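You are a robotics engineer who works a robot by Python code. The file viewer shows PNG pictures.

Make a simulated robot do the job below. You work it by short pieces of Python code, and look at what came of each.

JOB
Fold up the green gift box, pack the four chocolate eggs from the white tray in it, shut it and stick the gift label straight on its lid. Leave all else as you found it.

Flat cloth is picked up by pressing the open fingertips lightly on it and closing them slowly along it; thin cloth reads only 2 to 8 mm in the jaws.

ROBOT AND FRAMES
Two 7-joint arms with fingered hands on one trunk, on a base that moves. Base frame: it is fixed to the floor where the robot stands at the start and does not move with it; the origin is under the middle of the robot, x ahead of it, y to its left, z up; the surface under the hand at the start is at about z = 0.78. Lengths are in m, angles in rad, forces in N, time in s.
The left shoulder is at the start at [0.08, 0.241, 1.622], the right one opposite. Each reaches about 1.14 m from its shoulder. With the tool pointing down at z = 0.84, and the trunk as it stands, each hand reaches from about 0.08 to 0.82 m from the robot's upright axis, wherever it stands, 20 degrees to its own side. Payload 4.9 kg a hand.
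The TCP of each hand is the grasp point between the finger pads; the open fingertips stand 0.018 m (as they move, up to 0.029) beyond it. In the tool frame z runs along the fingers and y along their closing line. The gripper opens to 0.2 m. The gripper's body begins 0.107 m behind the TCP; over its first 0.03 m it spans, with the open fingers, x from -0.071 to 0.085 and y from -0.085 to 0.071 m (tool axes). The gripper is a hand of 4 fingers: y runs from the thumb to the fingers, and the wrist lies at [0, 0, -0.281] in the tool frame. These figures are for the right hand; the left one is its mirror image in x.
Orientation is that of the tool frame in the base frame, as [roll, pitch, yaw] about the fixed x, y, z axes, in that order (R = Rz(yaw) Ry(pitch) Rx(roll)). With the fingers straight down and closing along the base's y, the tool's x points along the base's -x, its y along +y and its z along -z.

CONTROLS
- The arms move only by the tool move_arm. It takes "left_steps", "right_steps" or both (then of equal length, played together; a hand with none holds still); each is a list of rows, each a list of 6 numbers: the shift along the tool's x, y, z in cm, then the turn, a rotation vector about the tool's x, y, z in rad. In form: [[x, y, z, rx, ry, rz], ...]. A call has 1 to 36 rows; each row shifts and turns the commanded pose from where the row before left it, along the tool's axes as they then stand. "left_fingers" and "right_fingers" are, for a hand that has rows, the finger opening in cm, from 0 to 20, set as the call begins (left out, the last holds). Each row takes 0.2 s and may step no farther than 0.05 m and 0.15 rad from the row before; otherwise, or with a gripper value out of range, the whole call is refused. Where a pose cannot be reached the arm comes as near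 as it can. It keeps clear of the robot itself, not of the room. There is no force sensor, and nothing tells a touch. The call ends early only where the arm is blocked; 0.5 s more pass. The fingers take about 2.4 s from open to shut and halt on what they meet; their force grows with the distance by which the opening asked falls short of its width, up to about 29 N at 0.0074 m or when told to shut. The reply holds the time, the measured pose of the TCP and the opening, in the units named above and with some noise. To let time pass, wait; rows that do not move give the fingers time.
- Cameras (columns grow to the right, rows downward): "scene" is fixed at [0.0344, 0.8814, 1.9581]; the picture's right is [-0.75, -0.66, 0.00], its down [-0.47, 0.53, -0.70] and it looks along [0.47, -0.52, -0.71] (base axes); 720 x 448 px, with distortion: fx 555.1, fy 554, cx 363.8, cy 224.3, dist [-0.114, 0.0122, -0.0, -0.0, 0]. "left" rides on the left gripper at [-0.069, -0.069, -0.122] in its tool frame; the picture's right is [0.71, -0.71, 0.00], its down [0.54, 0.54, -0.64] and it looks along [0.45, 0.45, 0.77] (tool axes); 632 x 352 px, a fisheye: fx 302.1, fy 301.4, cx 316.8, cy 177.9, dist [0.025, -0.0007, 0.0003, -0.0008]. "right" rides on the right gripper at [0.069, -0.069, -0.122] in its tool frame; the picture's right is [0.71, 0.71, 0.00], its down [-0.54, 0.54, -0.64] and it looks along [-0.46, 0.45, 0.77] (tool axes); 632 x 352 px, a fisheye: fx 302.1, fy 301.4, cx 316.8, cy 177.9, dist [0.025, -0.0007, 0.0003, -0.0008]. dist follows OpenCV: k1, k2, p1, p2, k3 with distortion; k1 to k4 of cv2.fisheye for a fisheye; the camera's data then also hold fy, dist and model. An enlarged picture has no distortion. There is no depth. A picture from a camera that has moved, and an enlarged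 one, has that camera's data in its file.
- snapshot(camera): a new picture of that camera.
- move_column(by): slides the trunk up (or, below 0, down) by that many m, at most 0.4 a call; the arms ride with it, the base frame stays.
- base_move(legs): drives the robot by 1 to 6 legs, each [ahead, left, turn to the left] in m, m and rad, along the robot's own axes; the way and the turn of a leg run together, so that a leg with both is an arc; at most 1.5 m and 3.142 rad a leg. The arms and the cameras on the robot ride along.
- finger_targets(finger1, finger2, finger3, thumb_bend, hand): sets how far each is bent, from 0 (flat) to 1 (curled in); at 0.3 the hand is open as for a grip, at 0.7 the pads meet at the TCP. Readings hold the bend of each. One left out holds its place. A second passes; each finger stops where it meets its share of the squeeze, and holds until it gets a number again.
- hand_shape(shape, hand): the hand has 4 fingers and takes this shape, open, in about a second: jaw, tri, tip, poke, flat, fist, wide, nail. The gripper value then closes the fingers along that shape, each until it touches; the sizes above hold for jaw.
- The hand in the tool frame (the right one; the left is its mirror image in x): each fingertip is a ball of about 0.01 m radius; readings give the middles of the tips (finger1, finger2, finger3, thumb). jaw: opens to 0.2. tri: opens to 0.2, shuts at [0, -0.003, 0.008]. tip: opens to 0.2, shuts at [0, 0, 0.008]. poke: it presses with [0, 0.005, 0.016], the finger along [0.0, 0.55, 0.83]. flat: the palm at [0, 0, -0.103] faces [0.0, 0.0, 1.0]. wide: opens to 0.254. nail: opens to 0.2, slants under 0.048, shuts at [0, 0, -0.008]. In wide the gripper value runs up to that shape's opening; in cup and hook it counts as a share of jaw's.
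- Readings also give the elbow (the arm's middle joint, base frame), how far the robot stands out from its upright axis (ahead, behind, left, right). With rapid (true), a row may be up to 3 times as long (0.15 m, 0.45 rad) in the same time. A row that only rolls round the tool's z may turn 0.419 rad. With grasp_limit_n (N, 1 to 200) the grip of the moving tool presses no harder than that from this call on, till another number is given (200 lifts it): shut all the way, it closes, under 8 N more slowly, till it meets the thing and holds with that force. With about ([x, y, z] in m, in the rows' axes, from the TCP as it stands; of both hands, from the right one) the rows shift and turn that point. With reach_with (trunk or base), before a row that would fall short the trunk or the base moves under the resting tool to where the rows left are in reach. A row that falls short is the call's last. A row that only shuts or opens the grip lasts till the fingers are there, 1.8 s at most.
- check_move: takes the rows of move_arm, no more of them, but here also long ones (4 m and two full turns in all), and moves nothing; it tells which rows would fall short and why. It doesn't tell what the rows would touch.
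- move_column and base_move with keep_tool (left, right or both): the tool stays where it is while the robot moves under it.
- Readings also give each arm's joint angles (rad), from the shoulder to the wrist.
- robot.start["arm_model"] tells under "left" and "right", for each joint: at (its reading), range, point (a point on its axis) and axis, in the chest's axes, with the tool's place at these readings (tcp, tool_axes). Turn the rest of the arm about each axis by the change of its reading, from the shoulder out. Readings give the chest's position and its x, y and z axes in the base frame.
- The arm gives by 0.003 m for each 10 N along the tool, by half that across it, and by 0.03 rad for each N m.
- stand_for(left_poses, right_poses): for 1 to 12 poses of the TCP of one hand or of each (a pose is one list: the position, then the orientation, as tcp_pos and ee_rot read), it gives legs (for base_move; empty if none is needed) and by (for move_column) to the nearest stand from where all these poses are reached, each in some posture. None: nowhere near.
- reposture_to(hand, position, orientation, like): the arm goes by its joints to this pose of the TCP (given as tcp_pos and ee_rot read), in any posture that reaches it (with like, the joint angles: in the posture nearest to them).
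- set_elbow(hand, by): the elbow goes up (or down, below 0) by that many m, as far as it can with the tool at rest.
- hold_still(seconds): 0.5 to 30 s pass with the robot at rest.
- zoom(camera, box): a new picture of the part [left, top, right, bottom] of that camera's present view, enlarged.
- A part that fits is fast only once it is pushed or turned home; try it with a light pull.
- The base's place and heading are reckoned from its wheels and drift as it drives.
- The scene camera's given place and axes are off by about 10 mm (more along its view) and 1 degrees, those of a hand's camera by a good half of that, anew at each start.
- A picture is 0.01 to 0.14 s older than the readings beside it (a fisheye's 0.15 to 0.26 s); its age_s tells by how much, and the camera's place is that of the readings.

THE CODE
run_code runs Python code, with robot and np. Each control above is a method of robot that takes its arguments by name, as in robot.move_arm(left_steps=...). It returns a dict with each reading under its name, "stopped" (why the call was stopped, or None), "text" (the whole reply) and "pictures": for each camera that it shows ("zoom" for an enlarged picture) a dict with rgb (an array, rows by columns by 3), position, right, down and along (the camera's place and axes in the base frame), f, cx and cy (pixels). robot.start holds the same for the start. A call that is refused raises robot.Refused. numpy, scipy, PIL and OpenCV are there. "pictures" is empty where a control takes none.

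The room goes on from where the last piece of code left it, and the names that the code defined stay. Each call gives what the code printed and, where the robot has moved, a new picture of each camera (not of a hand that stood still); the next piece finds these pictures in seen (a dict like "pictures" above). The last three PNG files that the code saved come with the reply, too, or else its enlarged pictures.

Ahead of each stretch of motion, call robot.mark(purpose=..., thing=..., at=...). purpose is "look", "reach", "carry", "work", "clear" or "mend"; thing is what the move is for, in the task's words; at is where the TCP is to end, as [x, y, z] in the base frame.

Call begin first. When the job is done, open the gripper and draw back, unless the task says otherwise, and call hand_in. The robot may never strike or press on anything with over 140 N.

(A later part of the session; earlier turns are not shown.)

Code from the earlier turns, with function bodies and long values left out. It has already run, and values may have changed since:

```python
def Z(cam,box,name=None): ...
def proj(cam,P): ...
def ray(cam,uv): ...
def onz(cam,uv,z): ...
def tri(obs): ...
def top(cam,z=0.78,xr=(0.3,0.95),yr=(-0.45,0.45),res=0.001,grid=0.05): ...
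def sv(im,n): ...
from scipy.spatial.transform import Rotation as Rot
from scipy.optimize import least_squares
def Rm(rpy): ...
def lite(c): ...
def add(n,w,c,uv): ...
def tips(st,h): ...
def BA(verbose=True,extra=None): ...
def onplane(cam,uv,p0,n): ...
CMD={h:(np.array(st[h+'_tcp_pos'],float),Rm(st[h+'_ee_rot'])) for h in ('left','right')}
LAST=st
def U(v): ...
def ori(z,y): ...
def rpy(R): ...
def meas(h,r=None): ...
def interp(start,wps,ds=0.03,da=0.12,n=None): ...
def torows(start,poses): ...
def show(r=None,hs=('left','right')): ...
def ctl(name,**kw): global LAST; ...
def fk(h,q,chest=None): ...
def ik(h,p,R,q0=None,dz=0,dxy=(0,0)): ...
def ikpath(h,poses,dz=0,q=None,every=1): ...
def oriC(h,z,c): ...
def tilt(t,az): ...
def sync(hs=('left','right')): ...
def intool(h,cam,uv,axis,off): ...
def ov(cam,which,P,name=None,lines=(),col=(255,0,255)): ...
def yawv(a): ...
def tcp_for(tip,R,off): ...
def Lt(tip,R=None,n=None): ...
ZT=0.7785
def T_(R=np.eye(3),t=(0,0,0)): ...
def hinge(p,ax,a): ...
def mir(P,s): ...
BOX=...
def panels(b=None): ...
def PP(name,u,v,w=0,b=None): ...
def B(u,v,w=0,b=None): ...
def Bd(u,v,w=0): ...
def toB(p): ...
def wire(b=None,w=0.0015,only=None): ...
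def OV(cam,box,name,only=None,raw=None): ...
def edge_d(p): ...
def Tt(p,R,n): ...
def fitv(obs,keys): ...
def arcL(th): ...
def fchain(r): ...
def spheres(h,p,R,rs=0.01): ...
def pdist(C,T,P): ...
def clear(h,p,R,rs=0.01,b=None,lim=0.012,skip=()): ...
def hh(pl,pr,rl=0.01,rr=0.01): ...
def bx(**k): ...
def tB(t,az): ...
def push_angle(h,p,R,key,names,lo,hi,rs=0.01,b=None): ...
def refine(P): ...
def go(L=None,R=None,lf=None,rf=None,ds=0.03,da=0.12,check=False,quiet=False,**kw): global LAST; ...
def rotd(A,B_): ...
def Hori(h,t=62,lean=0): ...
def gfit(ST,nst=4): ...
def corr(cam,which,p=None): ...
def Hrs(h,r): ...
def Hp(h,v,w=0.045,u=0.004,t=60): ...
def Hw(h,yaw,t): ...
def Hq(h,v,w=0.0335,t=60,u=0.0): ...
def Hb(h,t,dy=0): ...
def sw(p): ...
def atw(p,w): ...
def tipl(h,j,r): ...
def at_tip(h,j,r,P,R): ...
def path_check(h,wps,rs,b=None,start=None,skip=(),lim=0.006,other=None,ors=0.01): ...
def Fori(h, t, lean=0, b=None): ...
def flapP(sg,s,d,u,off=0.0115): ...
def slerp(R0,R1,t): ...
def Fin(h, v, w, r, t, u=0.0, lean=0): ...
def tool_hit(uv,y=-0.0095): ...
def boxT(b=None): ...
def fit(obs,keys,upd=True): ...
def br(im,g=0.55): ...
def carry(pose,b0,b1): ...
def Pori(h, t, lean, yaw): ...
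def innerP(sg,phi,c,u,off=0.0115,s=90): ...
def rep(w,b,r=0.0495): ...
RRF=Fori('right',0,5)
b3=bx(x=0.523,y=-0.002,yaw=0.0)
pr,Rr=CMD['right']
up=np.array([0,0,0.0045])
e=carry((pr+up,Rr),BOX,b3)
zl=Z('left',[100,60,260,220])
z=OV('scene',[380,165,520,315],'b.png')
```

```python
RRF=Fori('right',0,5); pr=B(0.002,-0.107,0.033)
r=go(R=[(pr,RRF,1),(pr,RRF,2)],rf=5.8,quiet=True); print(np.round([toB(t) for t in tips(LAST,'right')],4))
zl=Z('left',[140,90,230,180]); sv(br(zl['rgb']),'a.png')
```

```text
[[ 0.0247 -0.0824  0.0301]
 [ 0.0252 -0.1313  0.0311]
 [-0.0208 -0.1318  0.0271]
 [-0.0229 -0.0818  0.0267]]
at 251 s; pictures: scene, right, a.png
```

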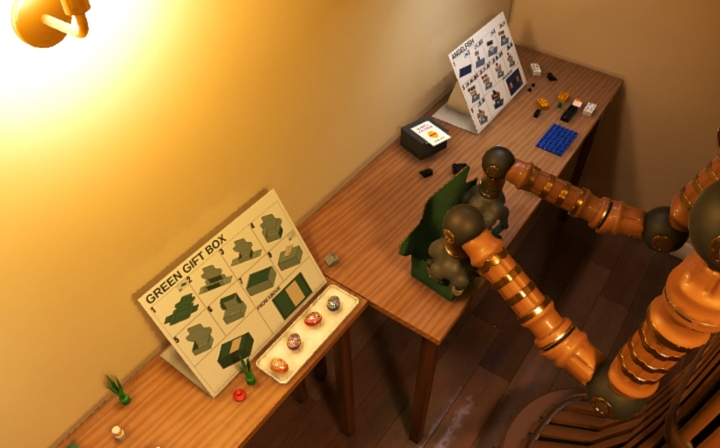

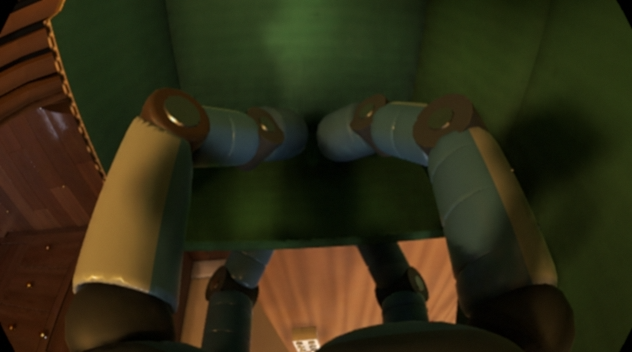

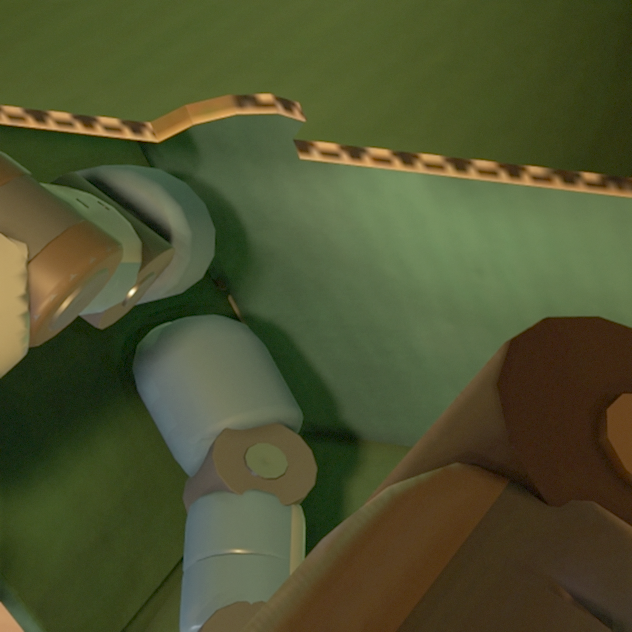

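```python
robot.mark(purpose='work',thing='top of the right inner wall of the green gift box: press the tabs home',at=B(0.002,-0.111,0.097).tolist())
r=go(R=[(B(0.002,-0.107,0.073),RRF,2),(B(0.0,-0.109,0.112),RRF,1)],quiet=True)
zr=Z('right',[150,30,500,260]); sv(br(zr['rgb']),'b.png')
r=go(R=[(B(0.002,-0.111,0.110),RRF,2)],rf=0)
zl=Z('left',[100,60,260,220]); sv(br(zl['rgb']),'a.png'); zr=Z('right',[150,30,500,260]); sv(br(zr['rgb']),'c.png')
```

```text
right tcp [ 0.522  -0.1123  0.8903] err mm [-3.   0.7  1.8] rot err [-0.007  0.005  0.002] w 0.0394 q [-0.311, 0.192, 0.065, 1.752, -0.04, -1.861, 1.014]
   tips [[0.0316, 0.0003, 0.0082], [-0.0001, 0.0293, 0.0092], [-0.0279, 0.0, 0.0087], [-0.0001, -0.0312, 0.0086]]
t 252.8 stopped None
at 253 s; pictures: scene, right, b.png, a.png, c.png
```

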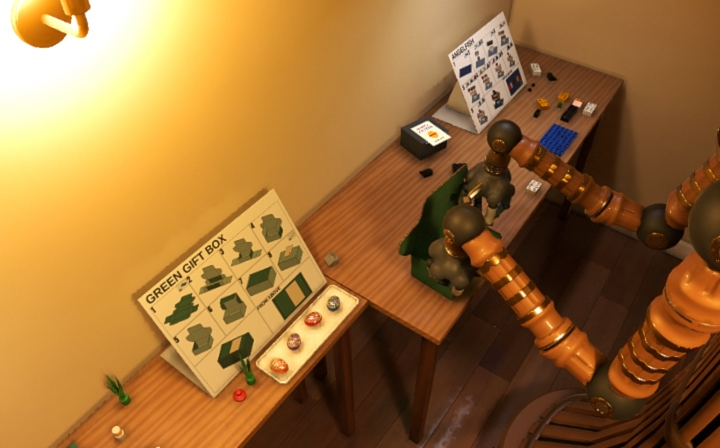

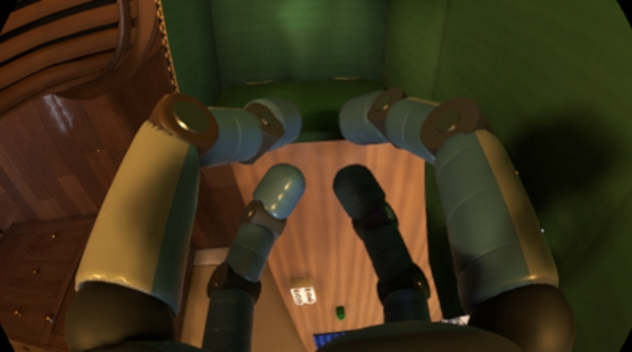

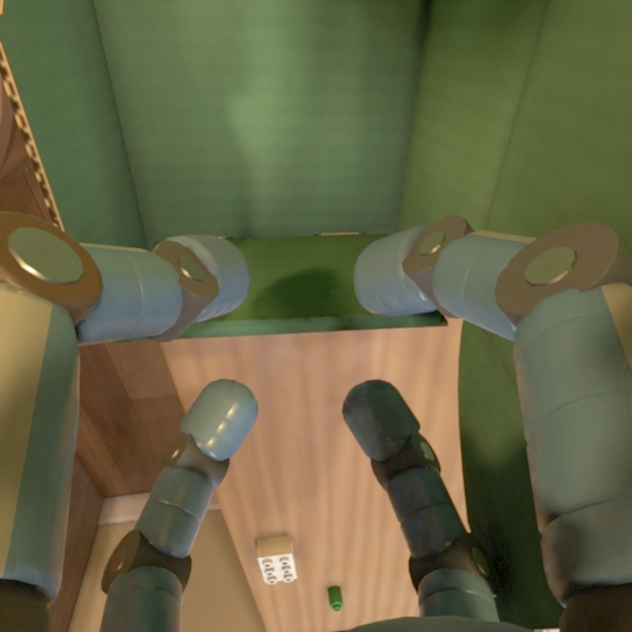

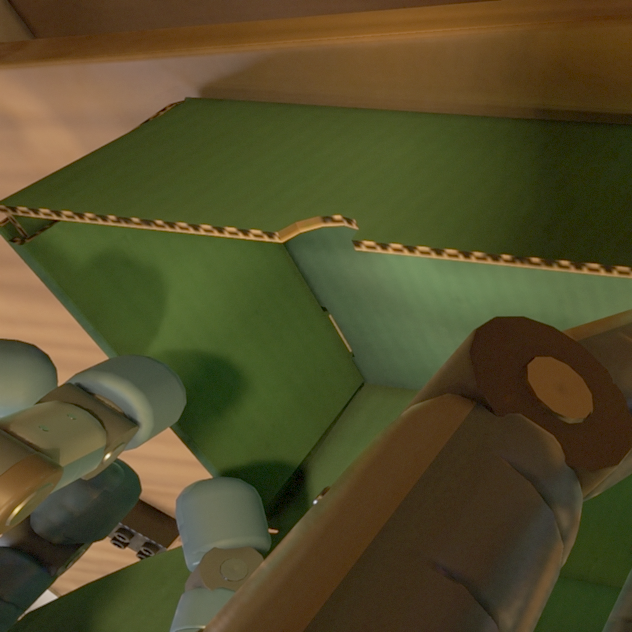

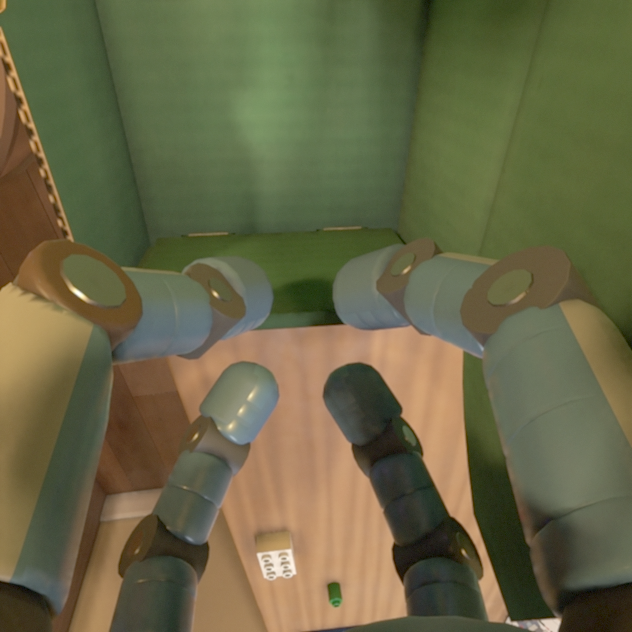

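```python
z=Z('scene',[380,165,520,315],'a0.png')
obs=[('right',zr,(208,234),'base',(-0.035,-0.1002,0.003)),('right',zr,(342,229),'base',(0.035,-0.1002,0.003)),('right',zr,(300,327),'sR',(0.0,-0.187,-0.0015)),('left',zl,(340,332),'base',(0.035,-0.1002,0.003)),('left',zl,(186,97),'base',(-0.0695,-0.1085,-0.0015)),('left',zl,(361,382),'base',(0.06,-0.1002,0.0015)),('left',zl,(3,208),'front',(-0.1435,-0.1052,0)),('left',zl,(320,220),'front',(-0.134,0,0))]
fit(obs,['x','y','yaw','front'])
c=dict(zr); c['rgb']=br(zr['rgb']); ov(c,'right',[],'b.png',wire(only=('base','sR','aR','bR','front','back','lid'))); c=dict(zl); c['rgb']=br(zl['rgb']); ov(c,'left',[],'c.png',wire()); ov(z,'scene',[],'a.png',wire())
print(np.round([toB(t) for t in tips(LAST,'right')],4),toB(meas('right')[0]))
```

```text
{'x': 0.5167, 'y': -0.0046, 'yaw': 1.3609, 'front': 86.4626} res mm [[3.3, 1.0], [2.9, 0.1], [-3.3, 0.2], [-0.9, 2.9], [-0.7, -2.0], [2.4, -1.7], [0.1, 0.0], [6.9, -1.0]]
[[ 0.0264 -0.0863  0.1053]
 [ 0.0236 -0.1292  0.1045]
 [-0.0166 -0.1272  0.1017]
 [-0.0181 -0.0855  0.1012]] [ 0.00277868 -0.10784108  0.1118    ]
at 254 s; pictures: b.png, c.png, a.png
```

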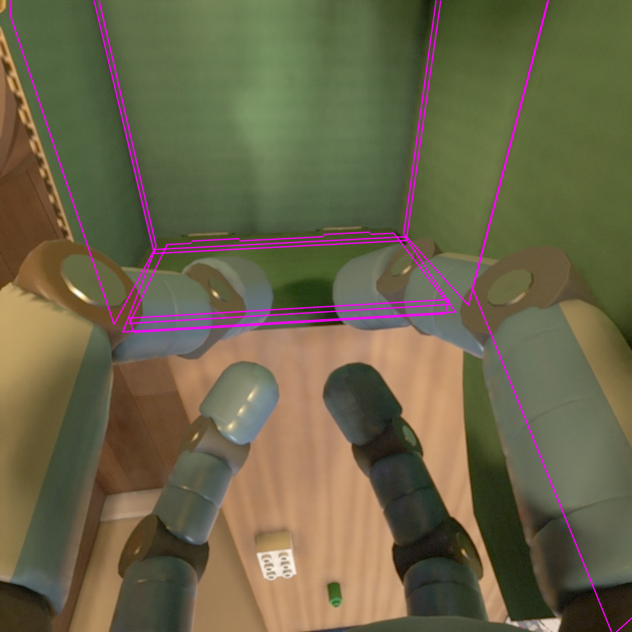

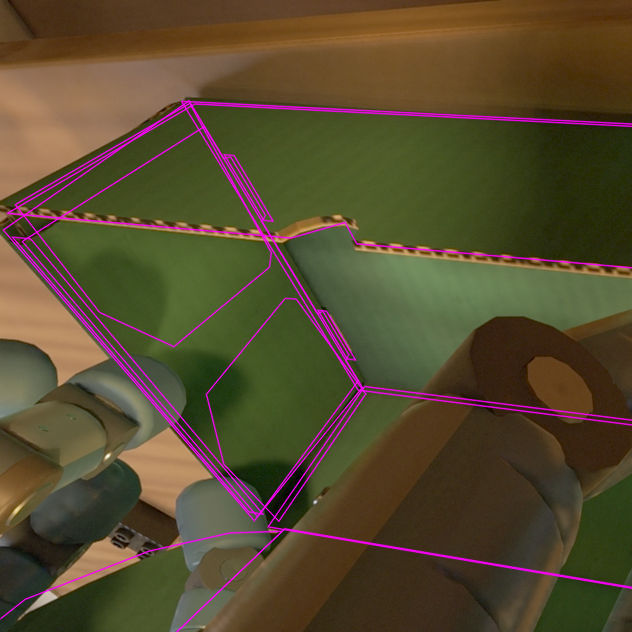

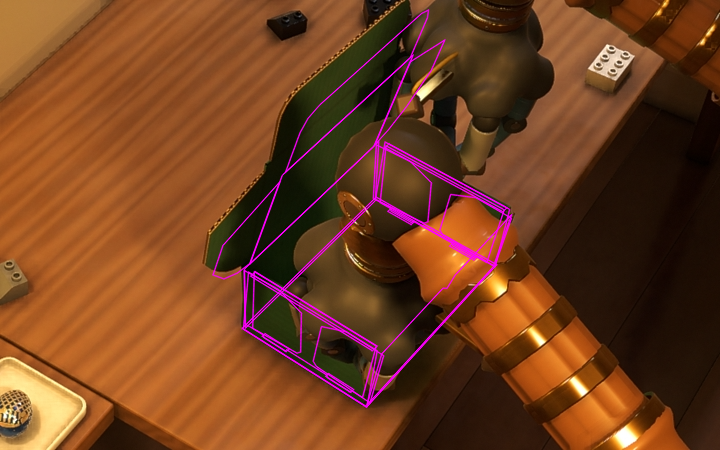

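```python
zq=Z('right',[280,105,360,175]); sv(br(zq['rgb']),'a.png')
c=corr(zr,'right')
for uv in ((300,327),(300,313)): print(toB(onz(c,np.array(uv,float),ZT+0.0815)))
```

```text
[ 0.00318189 -0.10902274  0.0815    ]
[ 0.00327363 -0.10243695  0.0815    ]
at 254 s; pictures: a.png
```

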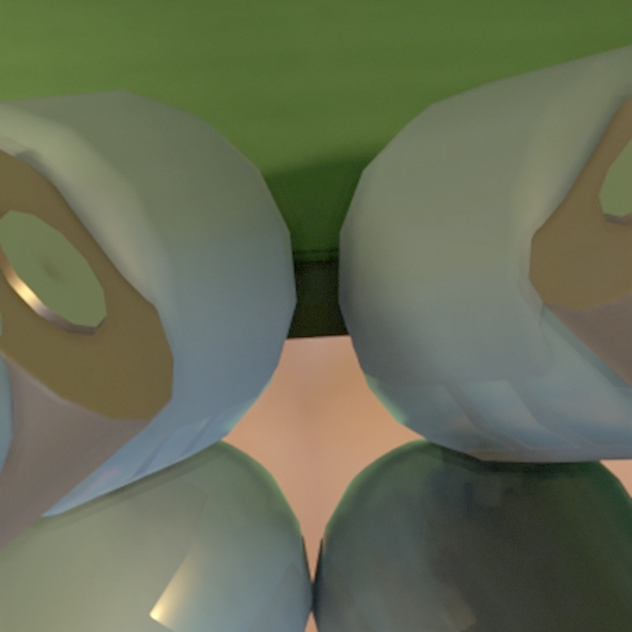

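```python
RRF=Fori('right',0,8)
r=go(R=[(B(0.001,-0.1108,0.106),RRF,1),(B(0.001,-0.1108,0.0935),RRF,3)]); print(np.round([toB(t) for t in tips(LAST,'right')],4))
zl=Z('left',[140,90,230,180]); sv(br(zl['rgb']),'a.png'); zr=Z('right',[230,50,400,140]); sv(br(zr['rgb']),'c.png')
```

```text
right tcp [ 0.5181 -0.1123  0.8809] err mm [-2.2  3.   8.9] rot err [-0.003  0.008  0.003] w 0.0 q [-0.311, 0.147, 0.059, 1.782, -0.044, -1.798, 0.997]
   tips [[0.0095, 0.0002, 0.0086], [0.0007, 0.0106, 0.0105], [-0.0087, 0.0007, 0.0102], [0.0002, -0.0072, 0.0082]]
t 255.2 stopped None
[[ 0.0068 -0.1012  0.0948]
 [ 0.0082 -0.1147  0.0931]
 [-0.0054 -0.1144  0.0916]
 [-0.005  -0.1026  0.0936]]
at 255 s; pictures: scene, right, a.png, c.png
```

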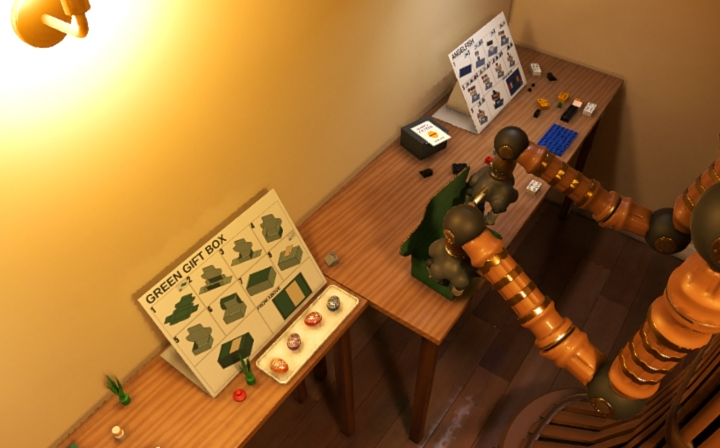

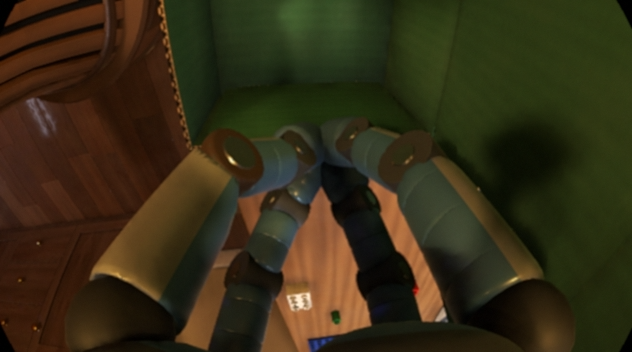

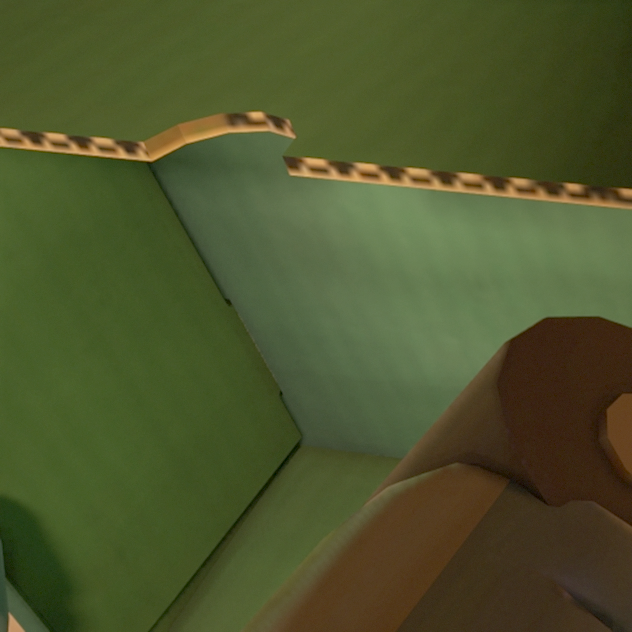

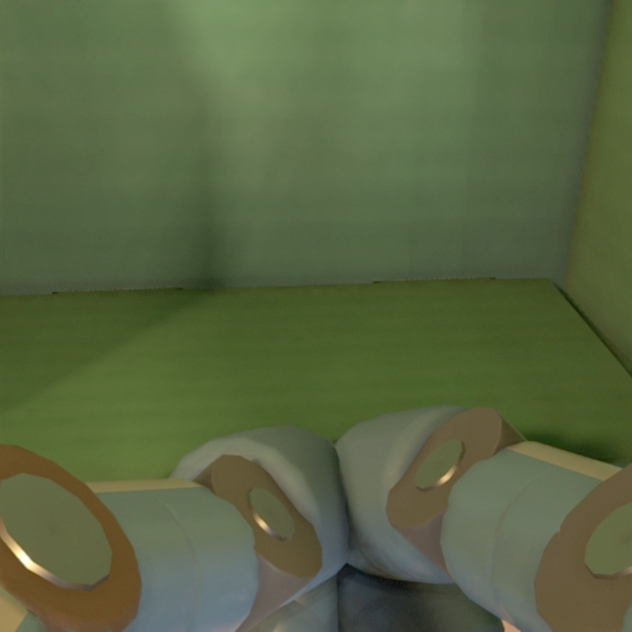

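```python
ze=Z('scene',[245,275,375,395],'a.png'); zle=Z('left',[480,190,632,310]); sv(br(zle['rgb'],0.8),'b.png')
```

```text
at 255 s; pictures: a.png, b.png
```

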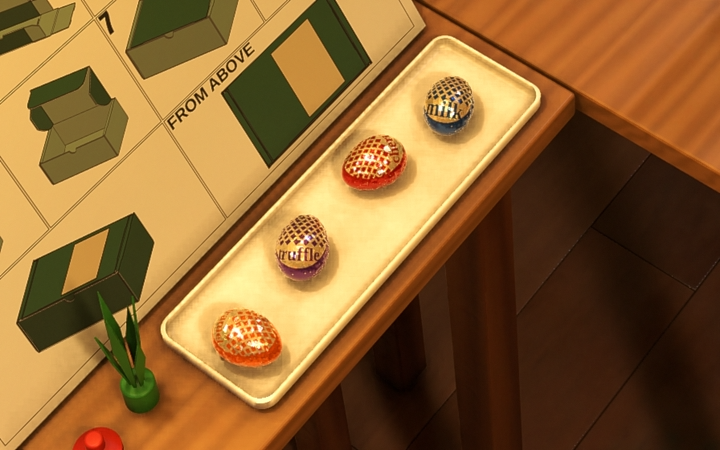

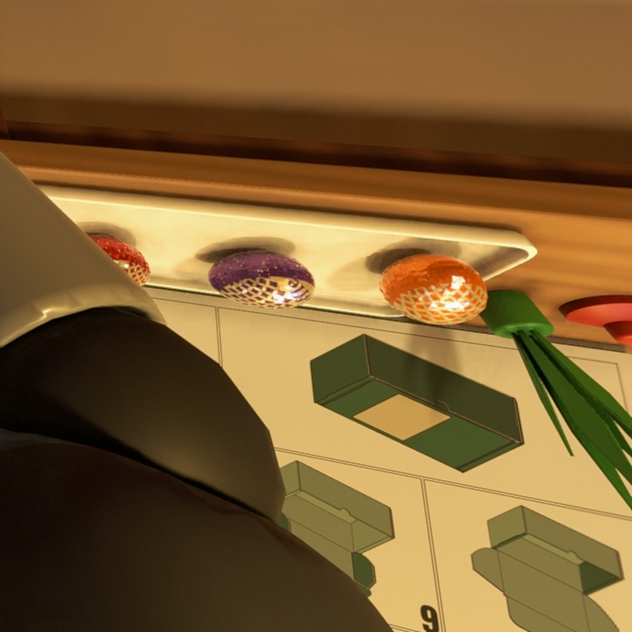

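```python
cs=corr(ze,'scene'); cl=corr(zle,'left')
def tri2(*cu):
    A=np.zeros((3,3)); b=np.zeros(3); D=[]
    for c,uv in cu:
        d=np.ravel(ray(c,np.array(uv,float))); d/=np.linalg.norm(d); M=np.eye(3)-np.outer(d,d); A+=M; b+=M@c['position']; D.append((M,c['position']))
    p=np.linalg.solve(A,b); return np.round(p,4),[round(1000*float(np.linalg.norm(M@(p-o))),1) for M,o in D]
print('purple',tri2((cs,(302,247)),(cl,(262,279)))); print('orange',tri2((cs,(247,338)),(cl,(434,289)))); print('tray corner',tri2((cs,(262,404)),(cl,(532,250)))); print('plant',tri2((cs,(139,382)),(cl,(522,328))))
for n,uv in dict(blue=(449,105),red=(374,162),purple=(302,247),orange=(247,338)).items(): print(n,np.round(onz(cs,np.array(uv,float),0.80),4))
for uv in ((445,37),(540,95),(262,404),(163,333)): print('rim',np.round(onz(cs,np.array(uv,float),0.79),4))
```

```text
purple (array([0.6525, 0.469 , 0.801 ]), [0.7, 0.7])
orange (array([0.6296, 0.5375, 0.8018]), [0.3, 0.3])
tray corner (array([0.5952, 0.558 , 0.7898]), [0.2, 0.2])
plant (array([0.657 , 0.6024, 0.8004]), [0.7, 0.7])
blue [0.6614 0.3223 0.8   ]
red [0.6663 0.3901 0.8   ]
purple [0.6538 0.4681 0.8   ]
orange [0.6309 0.5368 0.8   ]
rim [0.7108 0.2761 0.79  ]
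rim [0.6252 0.2686 0.79  ]
rim [0.5948 0.5582 0.79  ]
rim [0.6786 0.567  0.79  ]
at 255 s; pictures: none, as the robot has not moved
```

```python
zes={}
for n,uv in dict(blue=(334,304),red=(314,319),purple=(294,341),orange=(279,366)).items():
    zes[n]=Z('scene',[uv[0]-30,uv[1]-19,uv[0]+30,uv[1]+19])
sv(np.vstack([np.hstack([zes['blue']['rgb'],zes['red']['rgb']]),np.hstack([zes['purple']['rgb'],zes['orange']['rgb']])]),'a.png')
for n,p in dict(blue=(0.6614,0.3223),orange=(0.6296,0.5375),purple=(0.6525,0.469)).items():
    for le in (0,8):
        q,e1,e2,el=ik('left',np.array([p[0],p[1],0.809]),Pori('left',0,le,0)); print(n,le,np.round(q,2),round(e1,4))
```

```text
blue 0 [ 0.21  0.55 -0.18  1.01  0.09 -1.56 -0.85] 0.0
blue 8 [ 0.22  0.44 -0.15  1.18  0.08 -1.48 -0.86] 0.0
orange 0 [ 0.5   0.64 -0.16  0.86  0.09 -1.5  -1.17] 0.0
orange 8 [ 0.51  0.53 -0.11  1.05  0.11 -1.45 -1.21] 0.0
purple 0 [ 0.4   0.63 -0.16  0.89  0.09 -1.51 -1.06] 0.0
purple 8 [ 0.42  0.51 -0.12  1.07  0.1  -1.45 -1.1 ] 0.0
at 255 s; pictures: a.png
```

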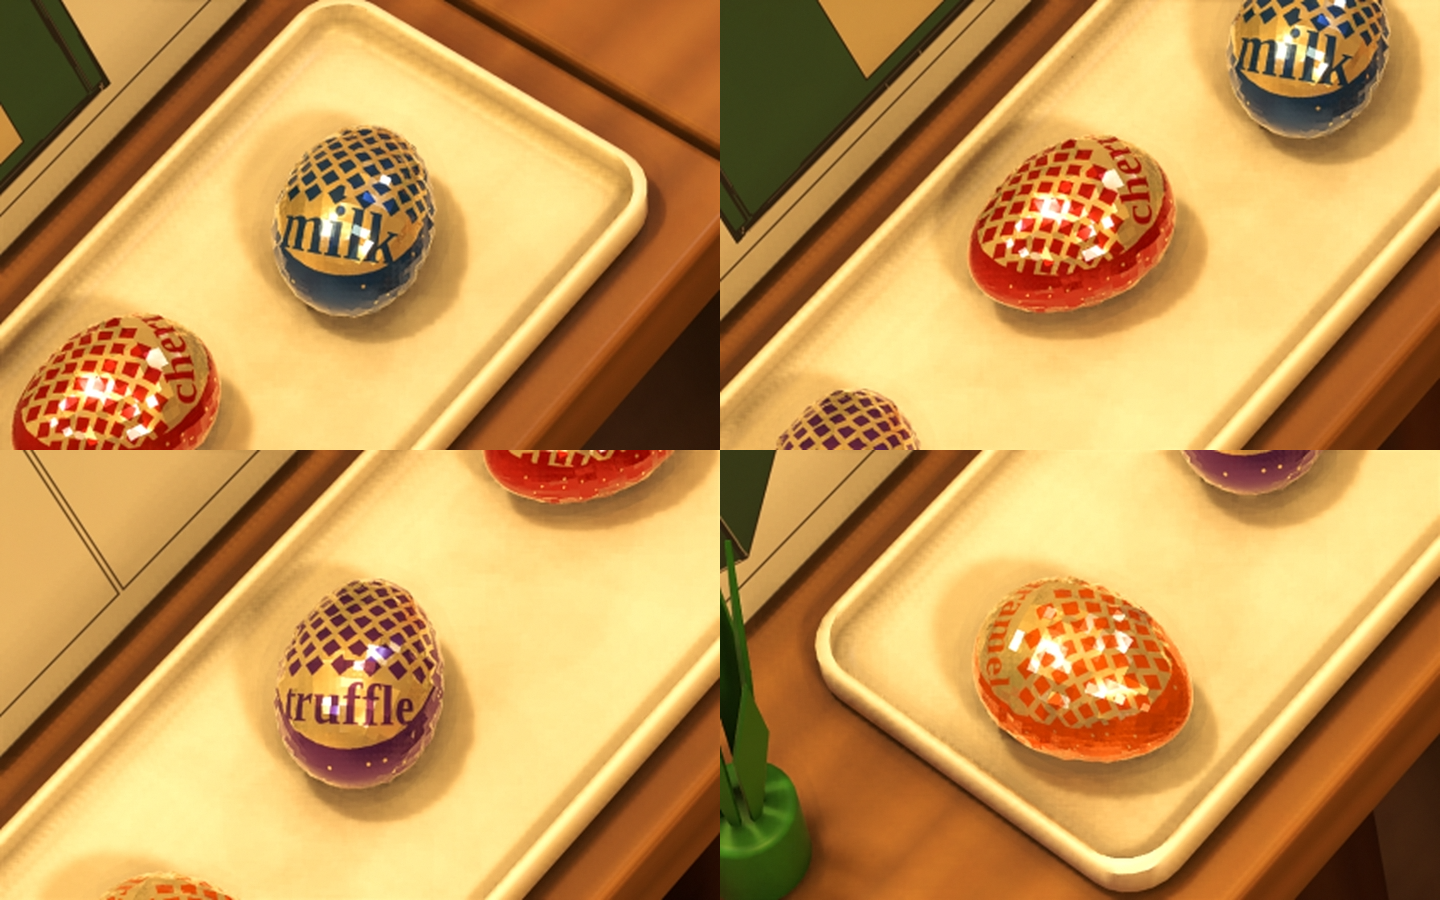

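```python
OUT=dict(blue=np.array([(362,125),(395,133),(422,160),(436,200),(435,245),(418,285),(385,309),(348,317),(312,308),(283,280),(272,235),(278,190),(300,152),(330,131)],float),
red=np.array([(1100,134),(1140,143),(1168,168),(1177,210),(1163,255),(1128,290),(1085,307),(1040,312),(998,301),(972,272),(969,230),(990,185),(1025,155),(1062,139)],float)-[720,0],
purple=np.array([(368,578),(403,589),(430,620),(444,665),(443,715),(425,755),(392,780),(352,788),(312,776),(286,745),(276,700),(283,650),(305,608),(335,585)],float)-[0,450],
orange=np.array([(1062,577),(1110,585),(1155,612),(1185,655),(1193,700),(1175,738),(1135,759),(1085,761),(1035,750),(995,722),(974,680),(976,635),(997,600),(1028,582)],float)-[720,450])
EGG={}
for n,P in OUT.items():
    c=corr(zes[n],'scene'); Dn=np.array([np.ravel(ray(c,p)) for p in P]); p0=onz(c,P.mean(0),0.801)
    def f(x):
        R=Rot.from_euler('z',x[4]).as_matrix(); S=np.diag([1/x[2],1/x[3],1/x[3]])@R.T; o=S@(c['position']-[x[0],x[1],0.801]); d=Dn@S.T; d/=np.linalg.norm(d,axis=1)[:,None]
        return (np.linalg.norm(np.cross(d,o),axis=1)-1)*x[3]*1000
    best=min((least_squares(f,[p0[0],p0[1],0.023,0.017,a],x_scale=[1e-3]*4+[0.1]) for a in (0,0.8,1.6,2.4)),key=lambda s:s.cost); x=best.x
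    if x[2]<x[3]: print('swap')
    ang=(np.rad2deg(x[4])+90)%180-90; EGG[n]=dict(p=np.array([x[0],x[1],0.801]),a=x[2],b=x[3],ang=ang); print(n,np.round(x[:4],4),round(ang),np.round(np.abs(best.fun).max(),2))
zc=Z('scene',[120,170,400,420]); c=corr(zc,'scene'); sv(zc['rgb'],'b.png')
```

```text
blue [0.6604 0.3234 0.0221 0.018 ] -54 0.47
red [0.6651 0.3905 0.0235 0.0177] 72 0.3
purple [0.6523 0.4687 0.0229 0.0176] -46 0.44
orange [0.6307 0.5372 0.0238 0.0176] 18 0.59
at 255 s; pictures: b.png
```

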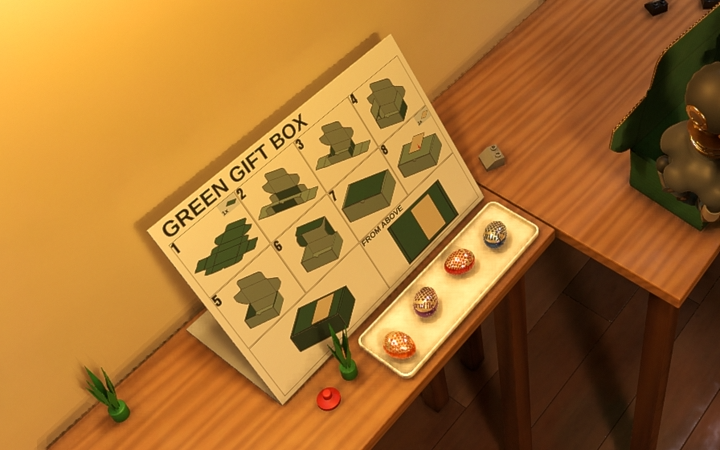

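```python
c=corr(zc,'scene')
bl=onz(c,np.array((283,403.)),ZT); brr=onz(c,np.array((486,186.)),ZT); print('card bottom',np.round(bl,3),np.round(brr,3))
e=U(brr-bl); tl=onplane(c,np.array((148,231.)),bl,e); tr=onplane(c,np.array((389,36.)),brr,e); print('card top',np.round(tl,3),np.round(tr,3))
ncard=U(np.cross(e,(tl-bl+tr-brr))); ncard*=-np.sign(ncard[0]); print(np.round(ncard,3))
pot=np.array([0.657,0.6024,0.8]); n_=U(np.r_[(c['position']-pot)[:2],0])
LEAF=[onplane(corr(ze,'scene'),np.array(uv,float),pot,n_) for uv in ((99,292),(134,297),(95,338))]; print(np.round(LEAF,3))
def env(h,p,R,rs):
    C,r_,N=spheres(h,np.array(p),R,rs); d=(C-bl)@ncard-r_; inside=(C[:,1]>brr[1]-0.05)&(C[:,2]<tl[2]+0.05); d=np.where(inside,d,1); k=d.argmin()
    dl=min((np.linalg.norm(C-(pot+(L-pot)*t),axis=1)-r_).min() for L in LEAF for t in np.linspace(0,1,8))
    return 'card',round(d[k]*1000),N[k],'plant',round(dl*1000)
GY=dict(blue=-9,red=27,purple=-1,orange=-27)
def epick(n,dz=0,lean=4):
    R=Rot.from_rotvec(-np.deg2rad(lean)*np.array([0,1.,0])).as_matrix()@Pori('left',0,0,GY[n]); return (EGG[n]['p']+[0,0,0.0025+dz]-R@[0,0,0.008],R)
for n in GY:
    p,R=epick(n); print(n,env('left',p,R,0.039),np.round(ik('left',p,R)[0],2),np.round([ (p+R@tipl('left',j,0.039)) for j in range(4)],3).tolist())
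def eplace(u,v,lean,t=0,w=0.0245):
    R=Pori('left',t,lean,BOX['yaw']); return (B(u,v,w)-R@[0,0,0.008],R)
BOX.update(x=0.519,y=-0.004,yaw=1.0,front=86,back=85)
for a in ((0.031,-0.036,21),(0.031,0.036,21),(-0.008,-0.036,1),(-0.008,0.036,1)):
    p,R=eplace(*a); print(a,clear('left',p,R,0.037,None,0.012),np.round(ik('left',p,R)[0],2))
```

```text
card bottom [0.691 0.687 0.778] [0.748 0.254 0.778]
card top [0.837 0.706 1.038] [0.909 0.275 1.01 ]
[-0.839 -0.11   0.532]
[[0.66  0.609 0.911]
 [0.652 0.592 0.894]
 [0.664 0.618 0.866]]
blue ('card', 40, 'f3.2', 'plant', 209) [ 0.24  0.49 -0.19  1.12  0.09 -1.54 -1.01] [[0.629, 0.3, 0.801], [0.683, 0.292, 0.805], [0.692, 0.346, 0.805], [0.638, 0.355, 0.801]]
red ('card', 28, 'f2.2', 'plant', 134) [ 0.26  0.54 -0.08  1.04  0.05 -1.51 -0.51] [[0.653, 0.353, 0.802], [0.702, 0.378, 0.806], [0.677, 0.428, 0.804], [0.628, 0.403, 0.8]]
purple ('card', 33, 'f3.2', 'plant', 77) [ 0.41  0.56 -0.14  1.    0.09 -1.49 -1.09] [[0.624, 0.442, 0.801], [0.679, 0.441, 0.805], [0.68, 0.496, 0.805], [0.625, 0.497, 0.801]]
orange ('card', 39, 'f3.2', 'plant', 31) [ 0.55  0.59 -0.21  0.97  0.14 -1.48 -1.63] [[0.594, 0.525, 0.8], [0.643, 0.5, 0.804], [0.668, 0.549, 0.806], [0.619, 0.574, 0.802]]
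(0.031, -0.036, 21) {'base': (1, 'f1.2'), 'back': (3, 'f2.2'), 'lid': (5, 'f2.0'), 'eFR': (10, 'f1.0'), 'wR': (11, 'f2.0'), 'aR': (9, 'f1.0'), 'bR': (7, 'f1.0'), 'table': (4, 'f1.2')} [-0.25  0.21 -0.37  1.5  -0.14 -1.4  -0.14]
(0.031, 0.036, 21) {'base': (1, 'f1.2'), 'back': (3, 'f2.2'), 'lid': (5, 'f2.0'), 'eFL': (10, 'f4.0'), 'wL': (11, 'f3.0'), 'aL': (9, 'f4.0'), 'bL': (7, 'f4.0'), 'table': (4, 'f1.2')} [-0.14  0.12 -0.33  1.6  -0.13 -1.39 -0.3 ]
(-0.008, -0.036, 1) {'base': (10, 'f1.2'), 'front': (5, 'f1.0'), 'lid': (11, 'lobe'), 'tuck': (5, 'body'), 'eBR': (11, 'f2.0'), 'eFR': (11, 'f1.0'), 'aR': (7, 'f1.0'), 'bR': (7, 'f1.0')} [-0.28  0.33 -0.3   1.38  0.09 -1.68 -0.2 ]
(-0.008, 0.036, 1) {'base': (10, 'f1.2'), 'front': (5, 'f4.0'), 'lid': (11, 'lobe'), 'tuck': (5, 'body'), 'eBL': (11, 'f3.0'), 'eFL': (11, 'f4.0'), 'aL': (7, 'f4.0'), 'bL': (7, 'f4.0')} [-0.16  0.25 -0.28  1.48  0.06 -1.71 -0.32]
at 255 s; pictures: none, as the robot has not moved
```

```python
def Kori(t=75,roll=13): return Rot.from_rotvec(np.deg2rad(roll)*yawv(BOX['yaw']+90)).as_matrix()@Fori('right',t)
RK=Kori(); print(np.round([toB(B(0,0,0)+RK@tipl('right',j,0.045)) for j in range(4)],3))
pr,Rr=CMD['right']
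Rw=[(B(-0.006,-0.113,0.12),Rr,1),(B(-0.015,-0.19,0.135),slerp(Rr,RK,0.45),5),(B(0.03,-0.225,0.14),slerp(Rr,RK,0.8),3),(B(0.062,-0.215,0.14),RK,2)]
path_check('right',Rw,lambda k:min(0.045,0.01+0.008*k),lim=0.01)
p,R=epick('blue',0.06); pl,Rl=CMD['left']
Lw=[(np.array([0.48,0.25,0.915]),slerp(Rl,R,0.4),4),(np.array([0.58,0.315,0.905]),slerp(Rl,R,0.8),4),(p,R,3)]
path_check('left',Lw,lambda k:min(0.039,0.01+0.008*k),lim=0.02)
go(L=Lw,R=Rw,check=True)
```

```text
[[ 0.037  0.016  0.021]
 [ 0.024 -0.    -0.039]
 [-0.038 -0.    -0.025]
 [-0.025  0.016  0.035]]
0 [-0.006 -0.113  0.12 ] [-0.3   0.15  0.07  1.81 -0.04 -1.82  0.98]  {'tuck': (8, 'lobe')} 
1 [-0.008 -0.128  0.123] [-0.25  0.15  0.12  1.82  0.09 -1.84  0.94]  {} 
2 [-0.01  -0.144  0.126] [-0.21  0.15  0.17  1.81  0.22 -1.86  0.89]  {} 
3 [-0.011 -0.159  0.129] [-0.16  0.16  0.23  1.78  0.34 -1.89  0.85]  {} 
4 [-0.013 -0.175  0.132] [-0.11  0.18  0.28  1.74  0.45 -1.93  0.82]  {} 
5 [-0.015 -0.19   0.135] [-0.07  0.2   0.33  1.68  0.55 -1.97  0.78]  {} 
6 [-0.    -0.202  0.137] [ 0.05  0.27  0.29  1.53  0.68 -1.99  0.76]  {'wR': (10, 'f1.1')} 
7 [ 0.015 -0.213  0.138] [ 0.2   0.34  0.19  1.36  0.82 -1.99  0.74]  {} 
8 [ 0.03  -0.225  0.14 ] [ 0.29  0.42  0.14  1.15  0.94 -1.99  0.71]  {} 
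9 [ 0.046 -0.22   0.14 ] [ 0.29  0.5   0.17  0.95  1.   -1.98  0.66]  {} 
10 [ 0.062 -0.215  0.14 ] [ 0.31  0.61  0.19  0.67  1.04 -1.96  0.57]  {} 
0 [-0.068  0.168  0.135] [ 0.09 -0.01 -0.13  2.02  0.22 -1.87 -0.69]  {} 
1 [-0.057  0.197  0.136] [ 0.11  0.02 -0.11  2.    0.21 -1.89 -0.76]  {} 
2 [-0.046  0.226  0.136] [ 0.14  0.05 -0.09  1.97  0.19 -1.91 -0.82]  {} 
3 [-0.035  0.255  0.137] [ 0.17  0.08 -0.07  1.93  0.17 -1.92 -0.89]  {} 
4 [-0.009  0.27   0.134] [ 0.18  0.14 -0.07  1.86  0.15 -1.91 -0.93]  {} 
5 [0.016 0.286 0.132] [ 0.19  0.2  -0.07  1.78  0.13 -1.9  -0.96]  {} 
6 [0.041 0.302 0.129] [ 0.2   0.26 -0.07  1.7   0.11 -1.88 -0.99]  {} 
7 [0.067 0.318 0.127] [ 0.21  0.31 -0.08  1.61  0.08 -1.85 -1.02]  {} 
8 [0.093 0.32  0.115] [ 0.2   0.37 -0.08  1.5   0.07 -1.8  -1.03]  {} 
9 [0.12  0.323 0.104] [ 0.19  0.43 -0.09  1.39  0.06 -1.74 -1.03]  {} 
10 [0.147 0.325 0.093] [ 0.19  0.49 -0.1   1.26  0.05 -1.68 -1.03]  {} 
14 rows; every row is in reach
left fingertips at the last pose, as now bent (base frame): [[0.652, 0.315, 0.863], [0.664, 0.316, 0.863], [0.669, 0.328, 0.865], [0.656, 0.328, 0.865]]
right fingertips at the last pose, as now bent (base frame): [[0.591, -0.205, 0.922], [0.588, -0.208, 0.909], [0.575, -0.208, 0.912], [0.579, -0.207, 0.923]]
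at 255 s; pictures: scene
```

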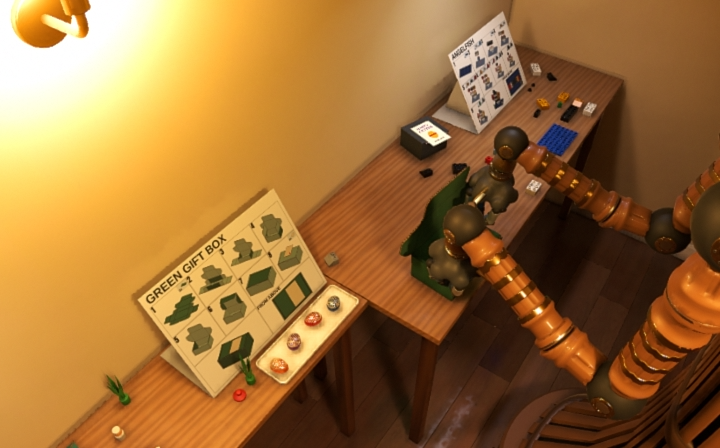

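```python
Rw=[(B(-0.006,-0.113,0.12),Rr,1),(B(-0.018,-0.185,0.132),slerp(Rr,RK,0.45),5),(B(-0.012,-0.215,0.135),RK,6)]
Lw=[(np.array([0.48,0.25,0.915]),slerp(Rl,R,0.4),4),(np.array([0.58,0.315,0.905]),slerp(Rl,R,0.8),4),(p,R,4)]
robot.mark(purpose='reach',thing='blue chocolate egg',at=epick('blue')[0].tolist())
r=go(L=Lw,R=Rw,lf=5.8,rf=7)
zl=Z('left',[170,20,470,250]); ov(zl,'left',[EGG[n]['p'] for n in EGG],'a.png'); z=Z('scene',[380,165,520,315]); sv(br(z['rgb'],0.75),'b.png')
```

```text
left tcp [0.6602 0.3219 0.8727] err mm [ 0.3 -1.5  1.2] rot err [ 0.005 -0.001 -0.005] w 0.0586 q [0.199, 0.473, -0.113, 1.306, 0.056, -1.702, -1.033]
   tips [[-0.039, -0.0003, 0.0085], [-0.0001, 0.0392, 0.0079], [0.0394, 0.0001, 0.0081], [0.0002, -0.0397, 0.0085]]
right tcp [ 0.5103 -0.2173  0.9151] err mm [-0.5  1.9  1.6] rot err [-0.004 -0.001  0.004] w 0.0702 q [0.442, 0.34, -0.021, 1.105, 1.223, -2.016, 0.742]
   tips [[0.0439, 0.0005, 0.0084], [0.0002, 0.0443, 0.0081], [-0.0445, 0.0003, 0.0084], [0.0001, -0.0449, 0.0085]]
t 258.1 stopped None
at 258 s; pictures: scene, right, left, a.png, b.png
```

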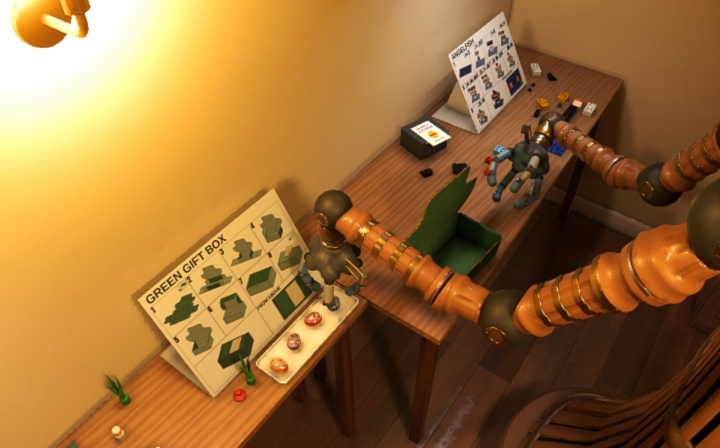

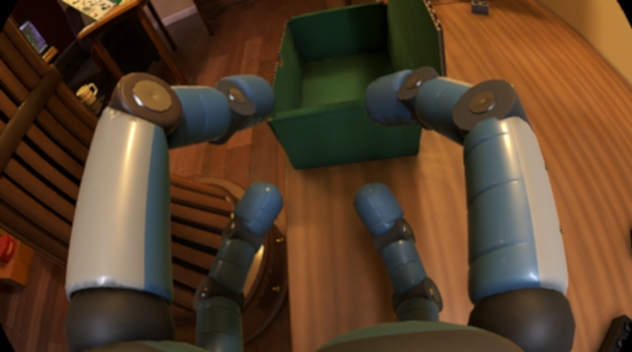

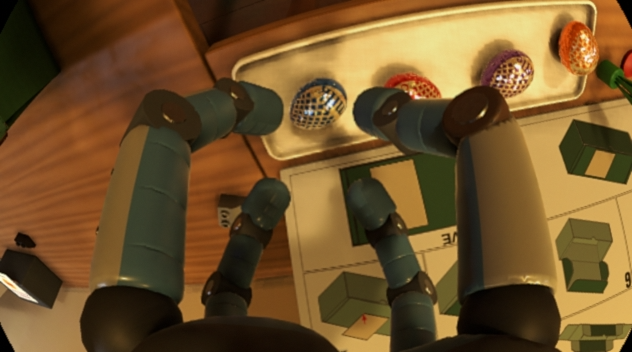

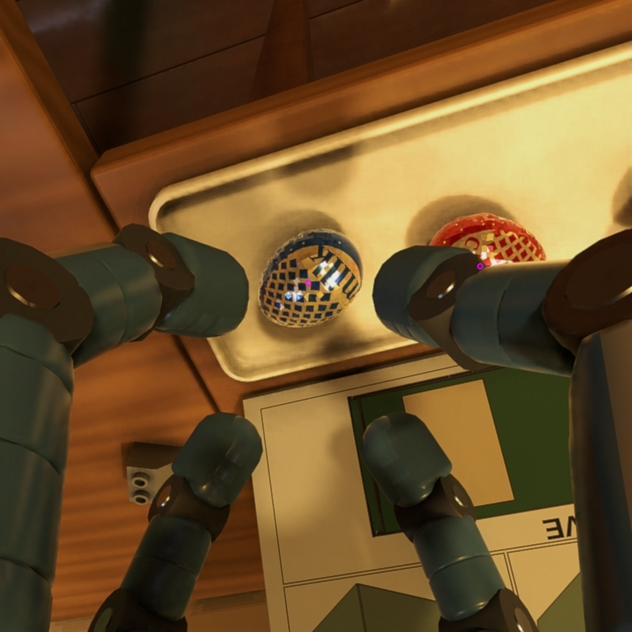

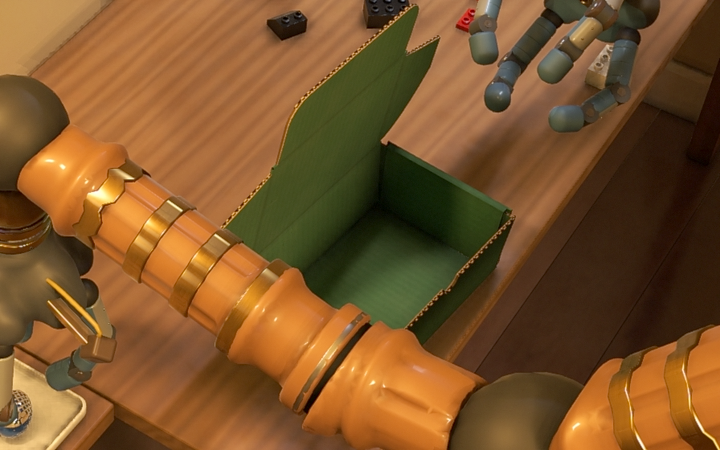

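```python
zr=seen['right']
obs=[('scene',z,(514,216),'front',(-0.1435,-0.1052,0)),('scene',z,(379,203),'base',(0.066,-0.1003,0.0015)),('scene',z,(383,142),'back',(0.145,-0.1052,0.0015)),('scene',z,(275,167),'lid',(0.275,0.0975,0)),('scene',z,(410,52),'lid',(0.275,-0.0975,0)),('scene',z,(439,36),'wR',(0.243,-0.167,0)),('scene',z,(499,266),'base',(-0.0695,-0.11,-0.0015)),
('right',zr,(296,168),'base',(-0.0685,-0.11,-0.0015)),('right',zr,(418,153),'base',(0.0685,-0.11,-0.0015)),('right',zr,(290,20),'aL',(-0.064,0.1937,-0.0015))]
fit(obs,['x','y','yaw','front','back','lid'])
ov(z,'scene',[],'b.png',wire())
p,R=epick('blue'); p=p+[-0.001,0.001,0]
r=go(L=[(p+[0,0,0.02],R,2),(p,R,1)],quiet=True)
r=go(L=[(p,R,1)],lf=0,grasp_limit_n=9); print(np.round(tips(LAST,'left'),4))
zl=Z('left',[220,70,420,250],'a.png')
```

```text
{'x': 0.512, 'y': -0.0048, 'yaw': 1.2987, 'front': 88.8432, 'back': 84.6651, 'lid': 11.6112} res mm [[0.1, -0.3], [-2.1, 1.4], [-0.7, 1.0], [0.3, 2.0], [-3.0, -1.9], [1.6, 0.4], [3.3, 2.6], [-0.5, 5.9], [2.8, 4.0], [0.8, -1.3]]
left tcp [0.6572 0.3234 0.8142] err mm [-1.7 -1.   2.7] rot err [ 0.005 -0.001 -0.005] w 0.041 q [0.201, 0.461, -0.115, 1.185, 0.054, -1.567, -1.04]
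   tips [[-0.0245, -0.0001, 0.0084], [0.0005, 0.0302, 0.0084], [0.0278, -0.0003, 0.0084], [-0.0002, -0.0328, 0.0073]]
t 260.5 stopped None
[[0.6379 0.3092 0.8043]
 [0.6758 0.2992 0.807 ]
 [0.6801 0.3399 0.8075]
 [0.6385 0.35   0.8057]]
at 260 s; pictures: scene, left, b.png, a.png
```

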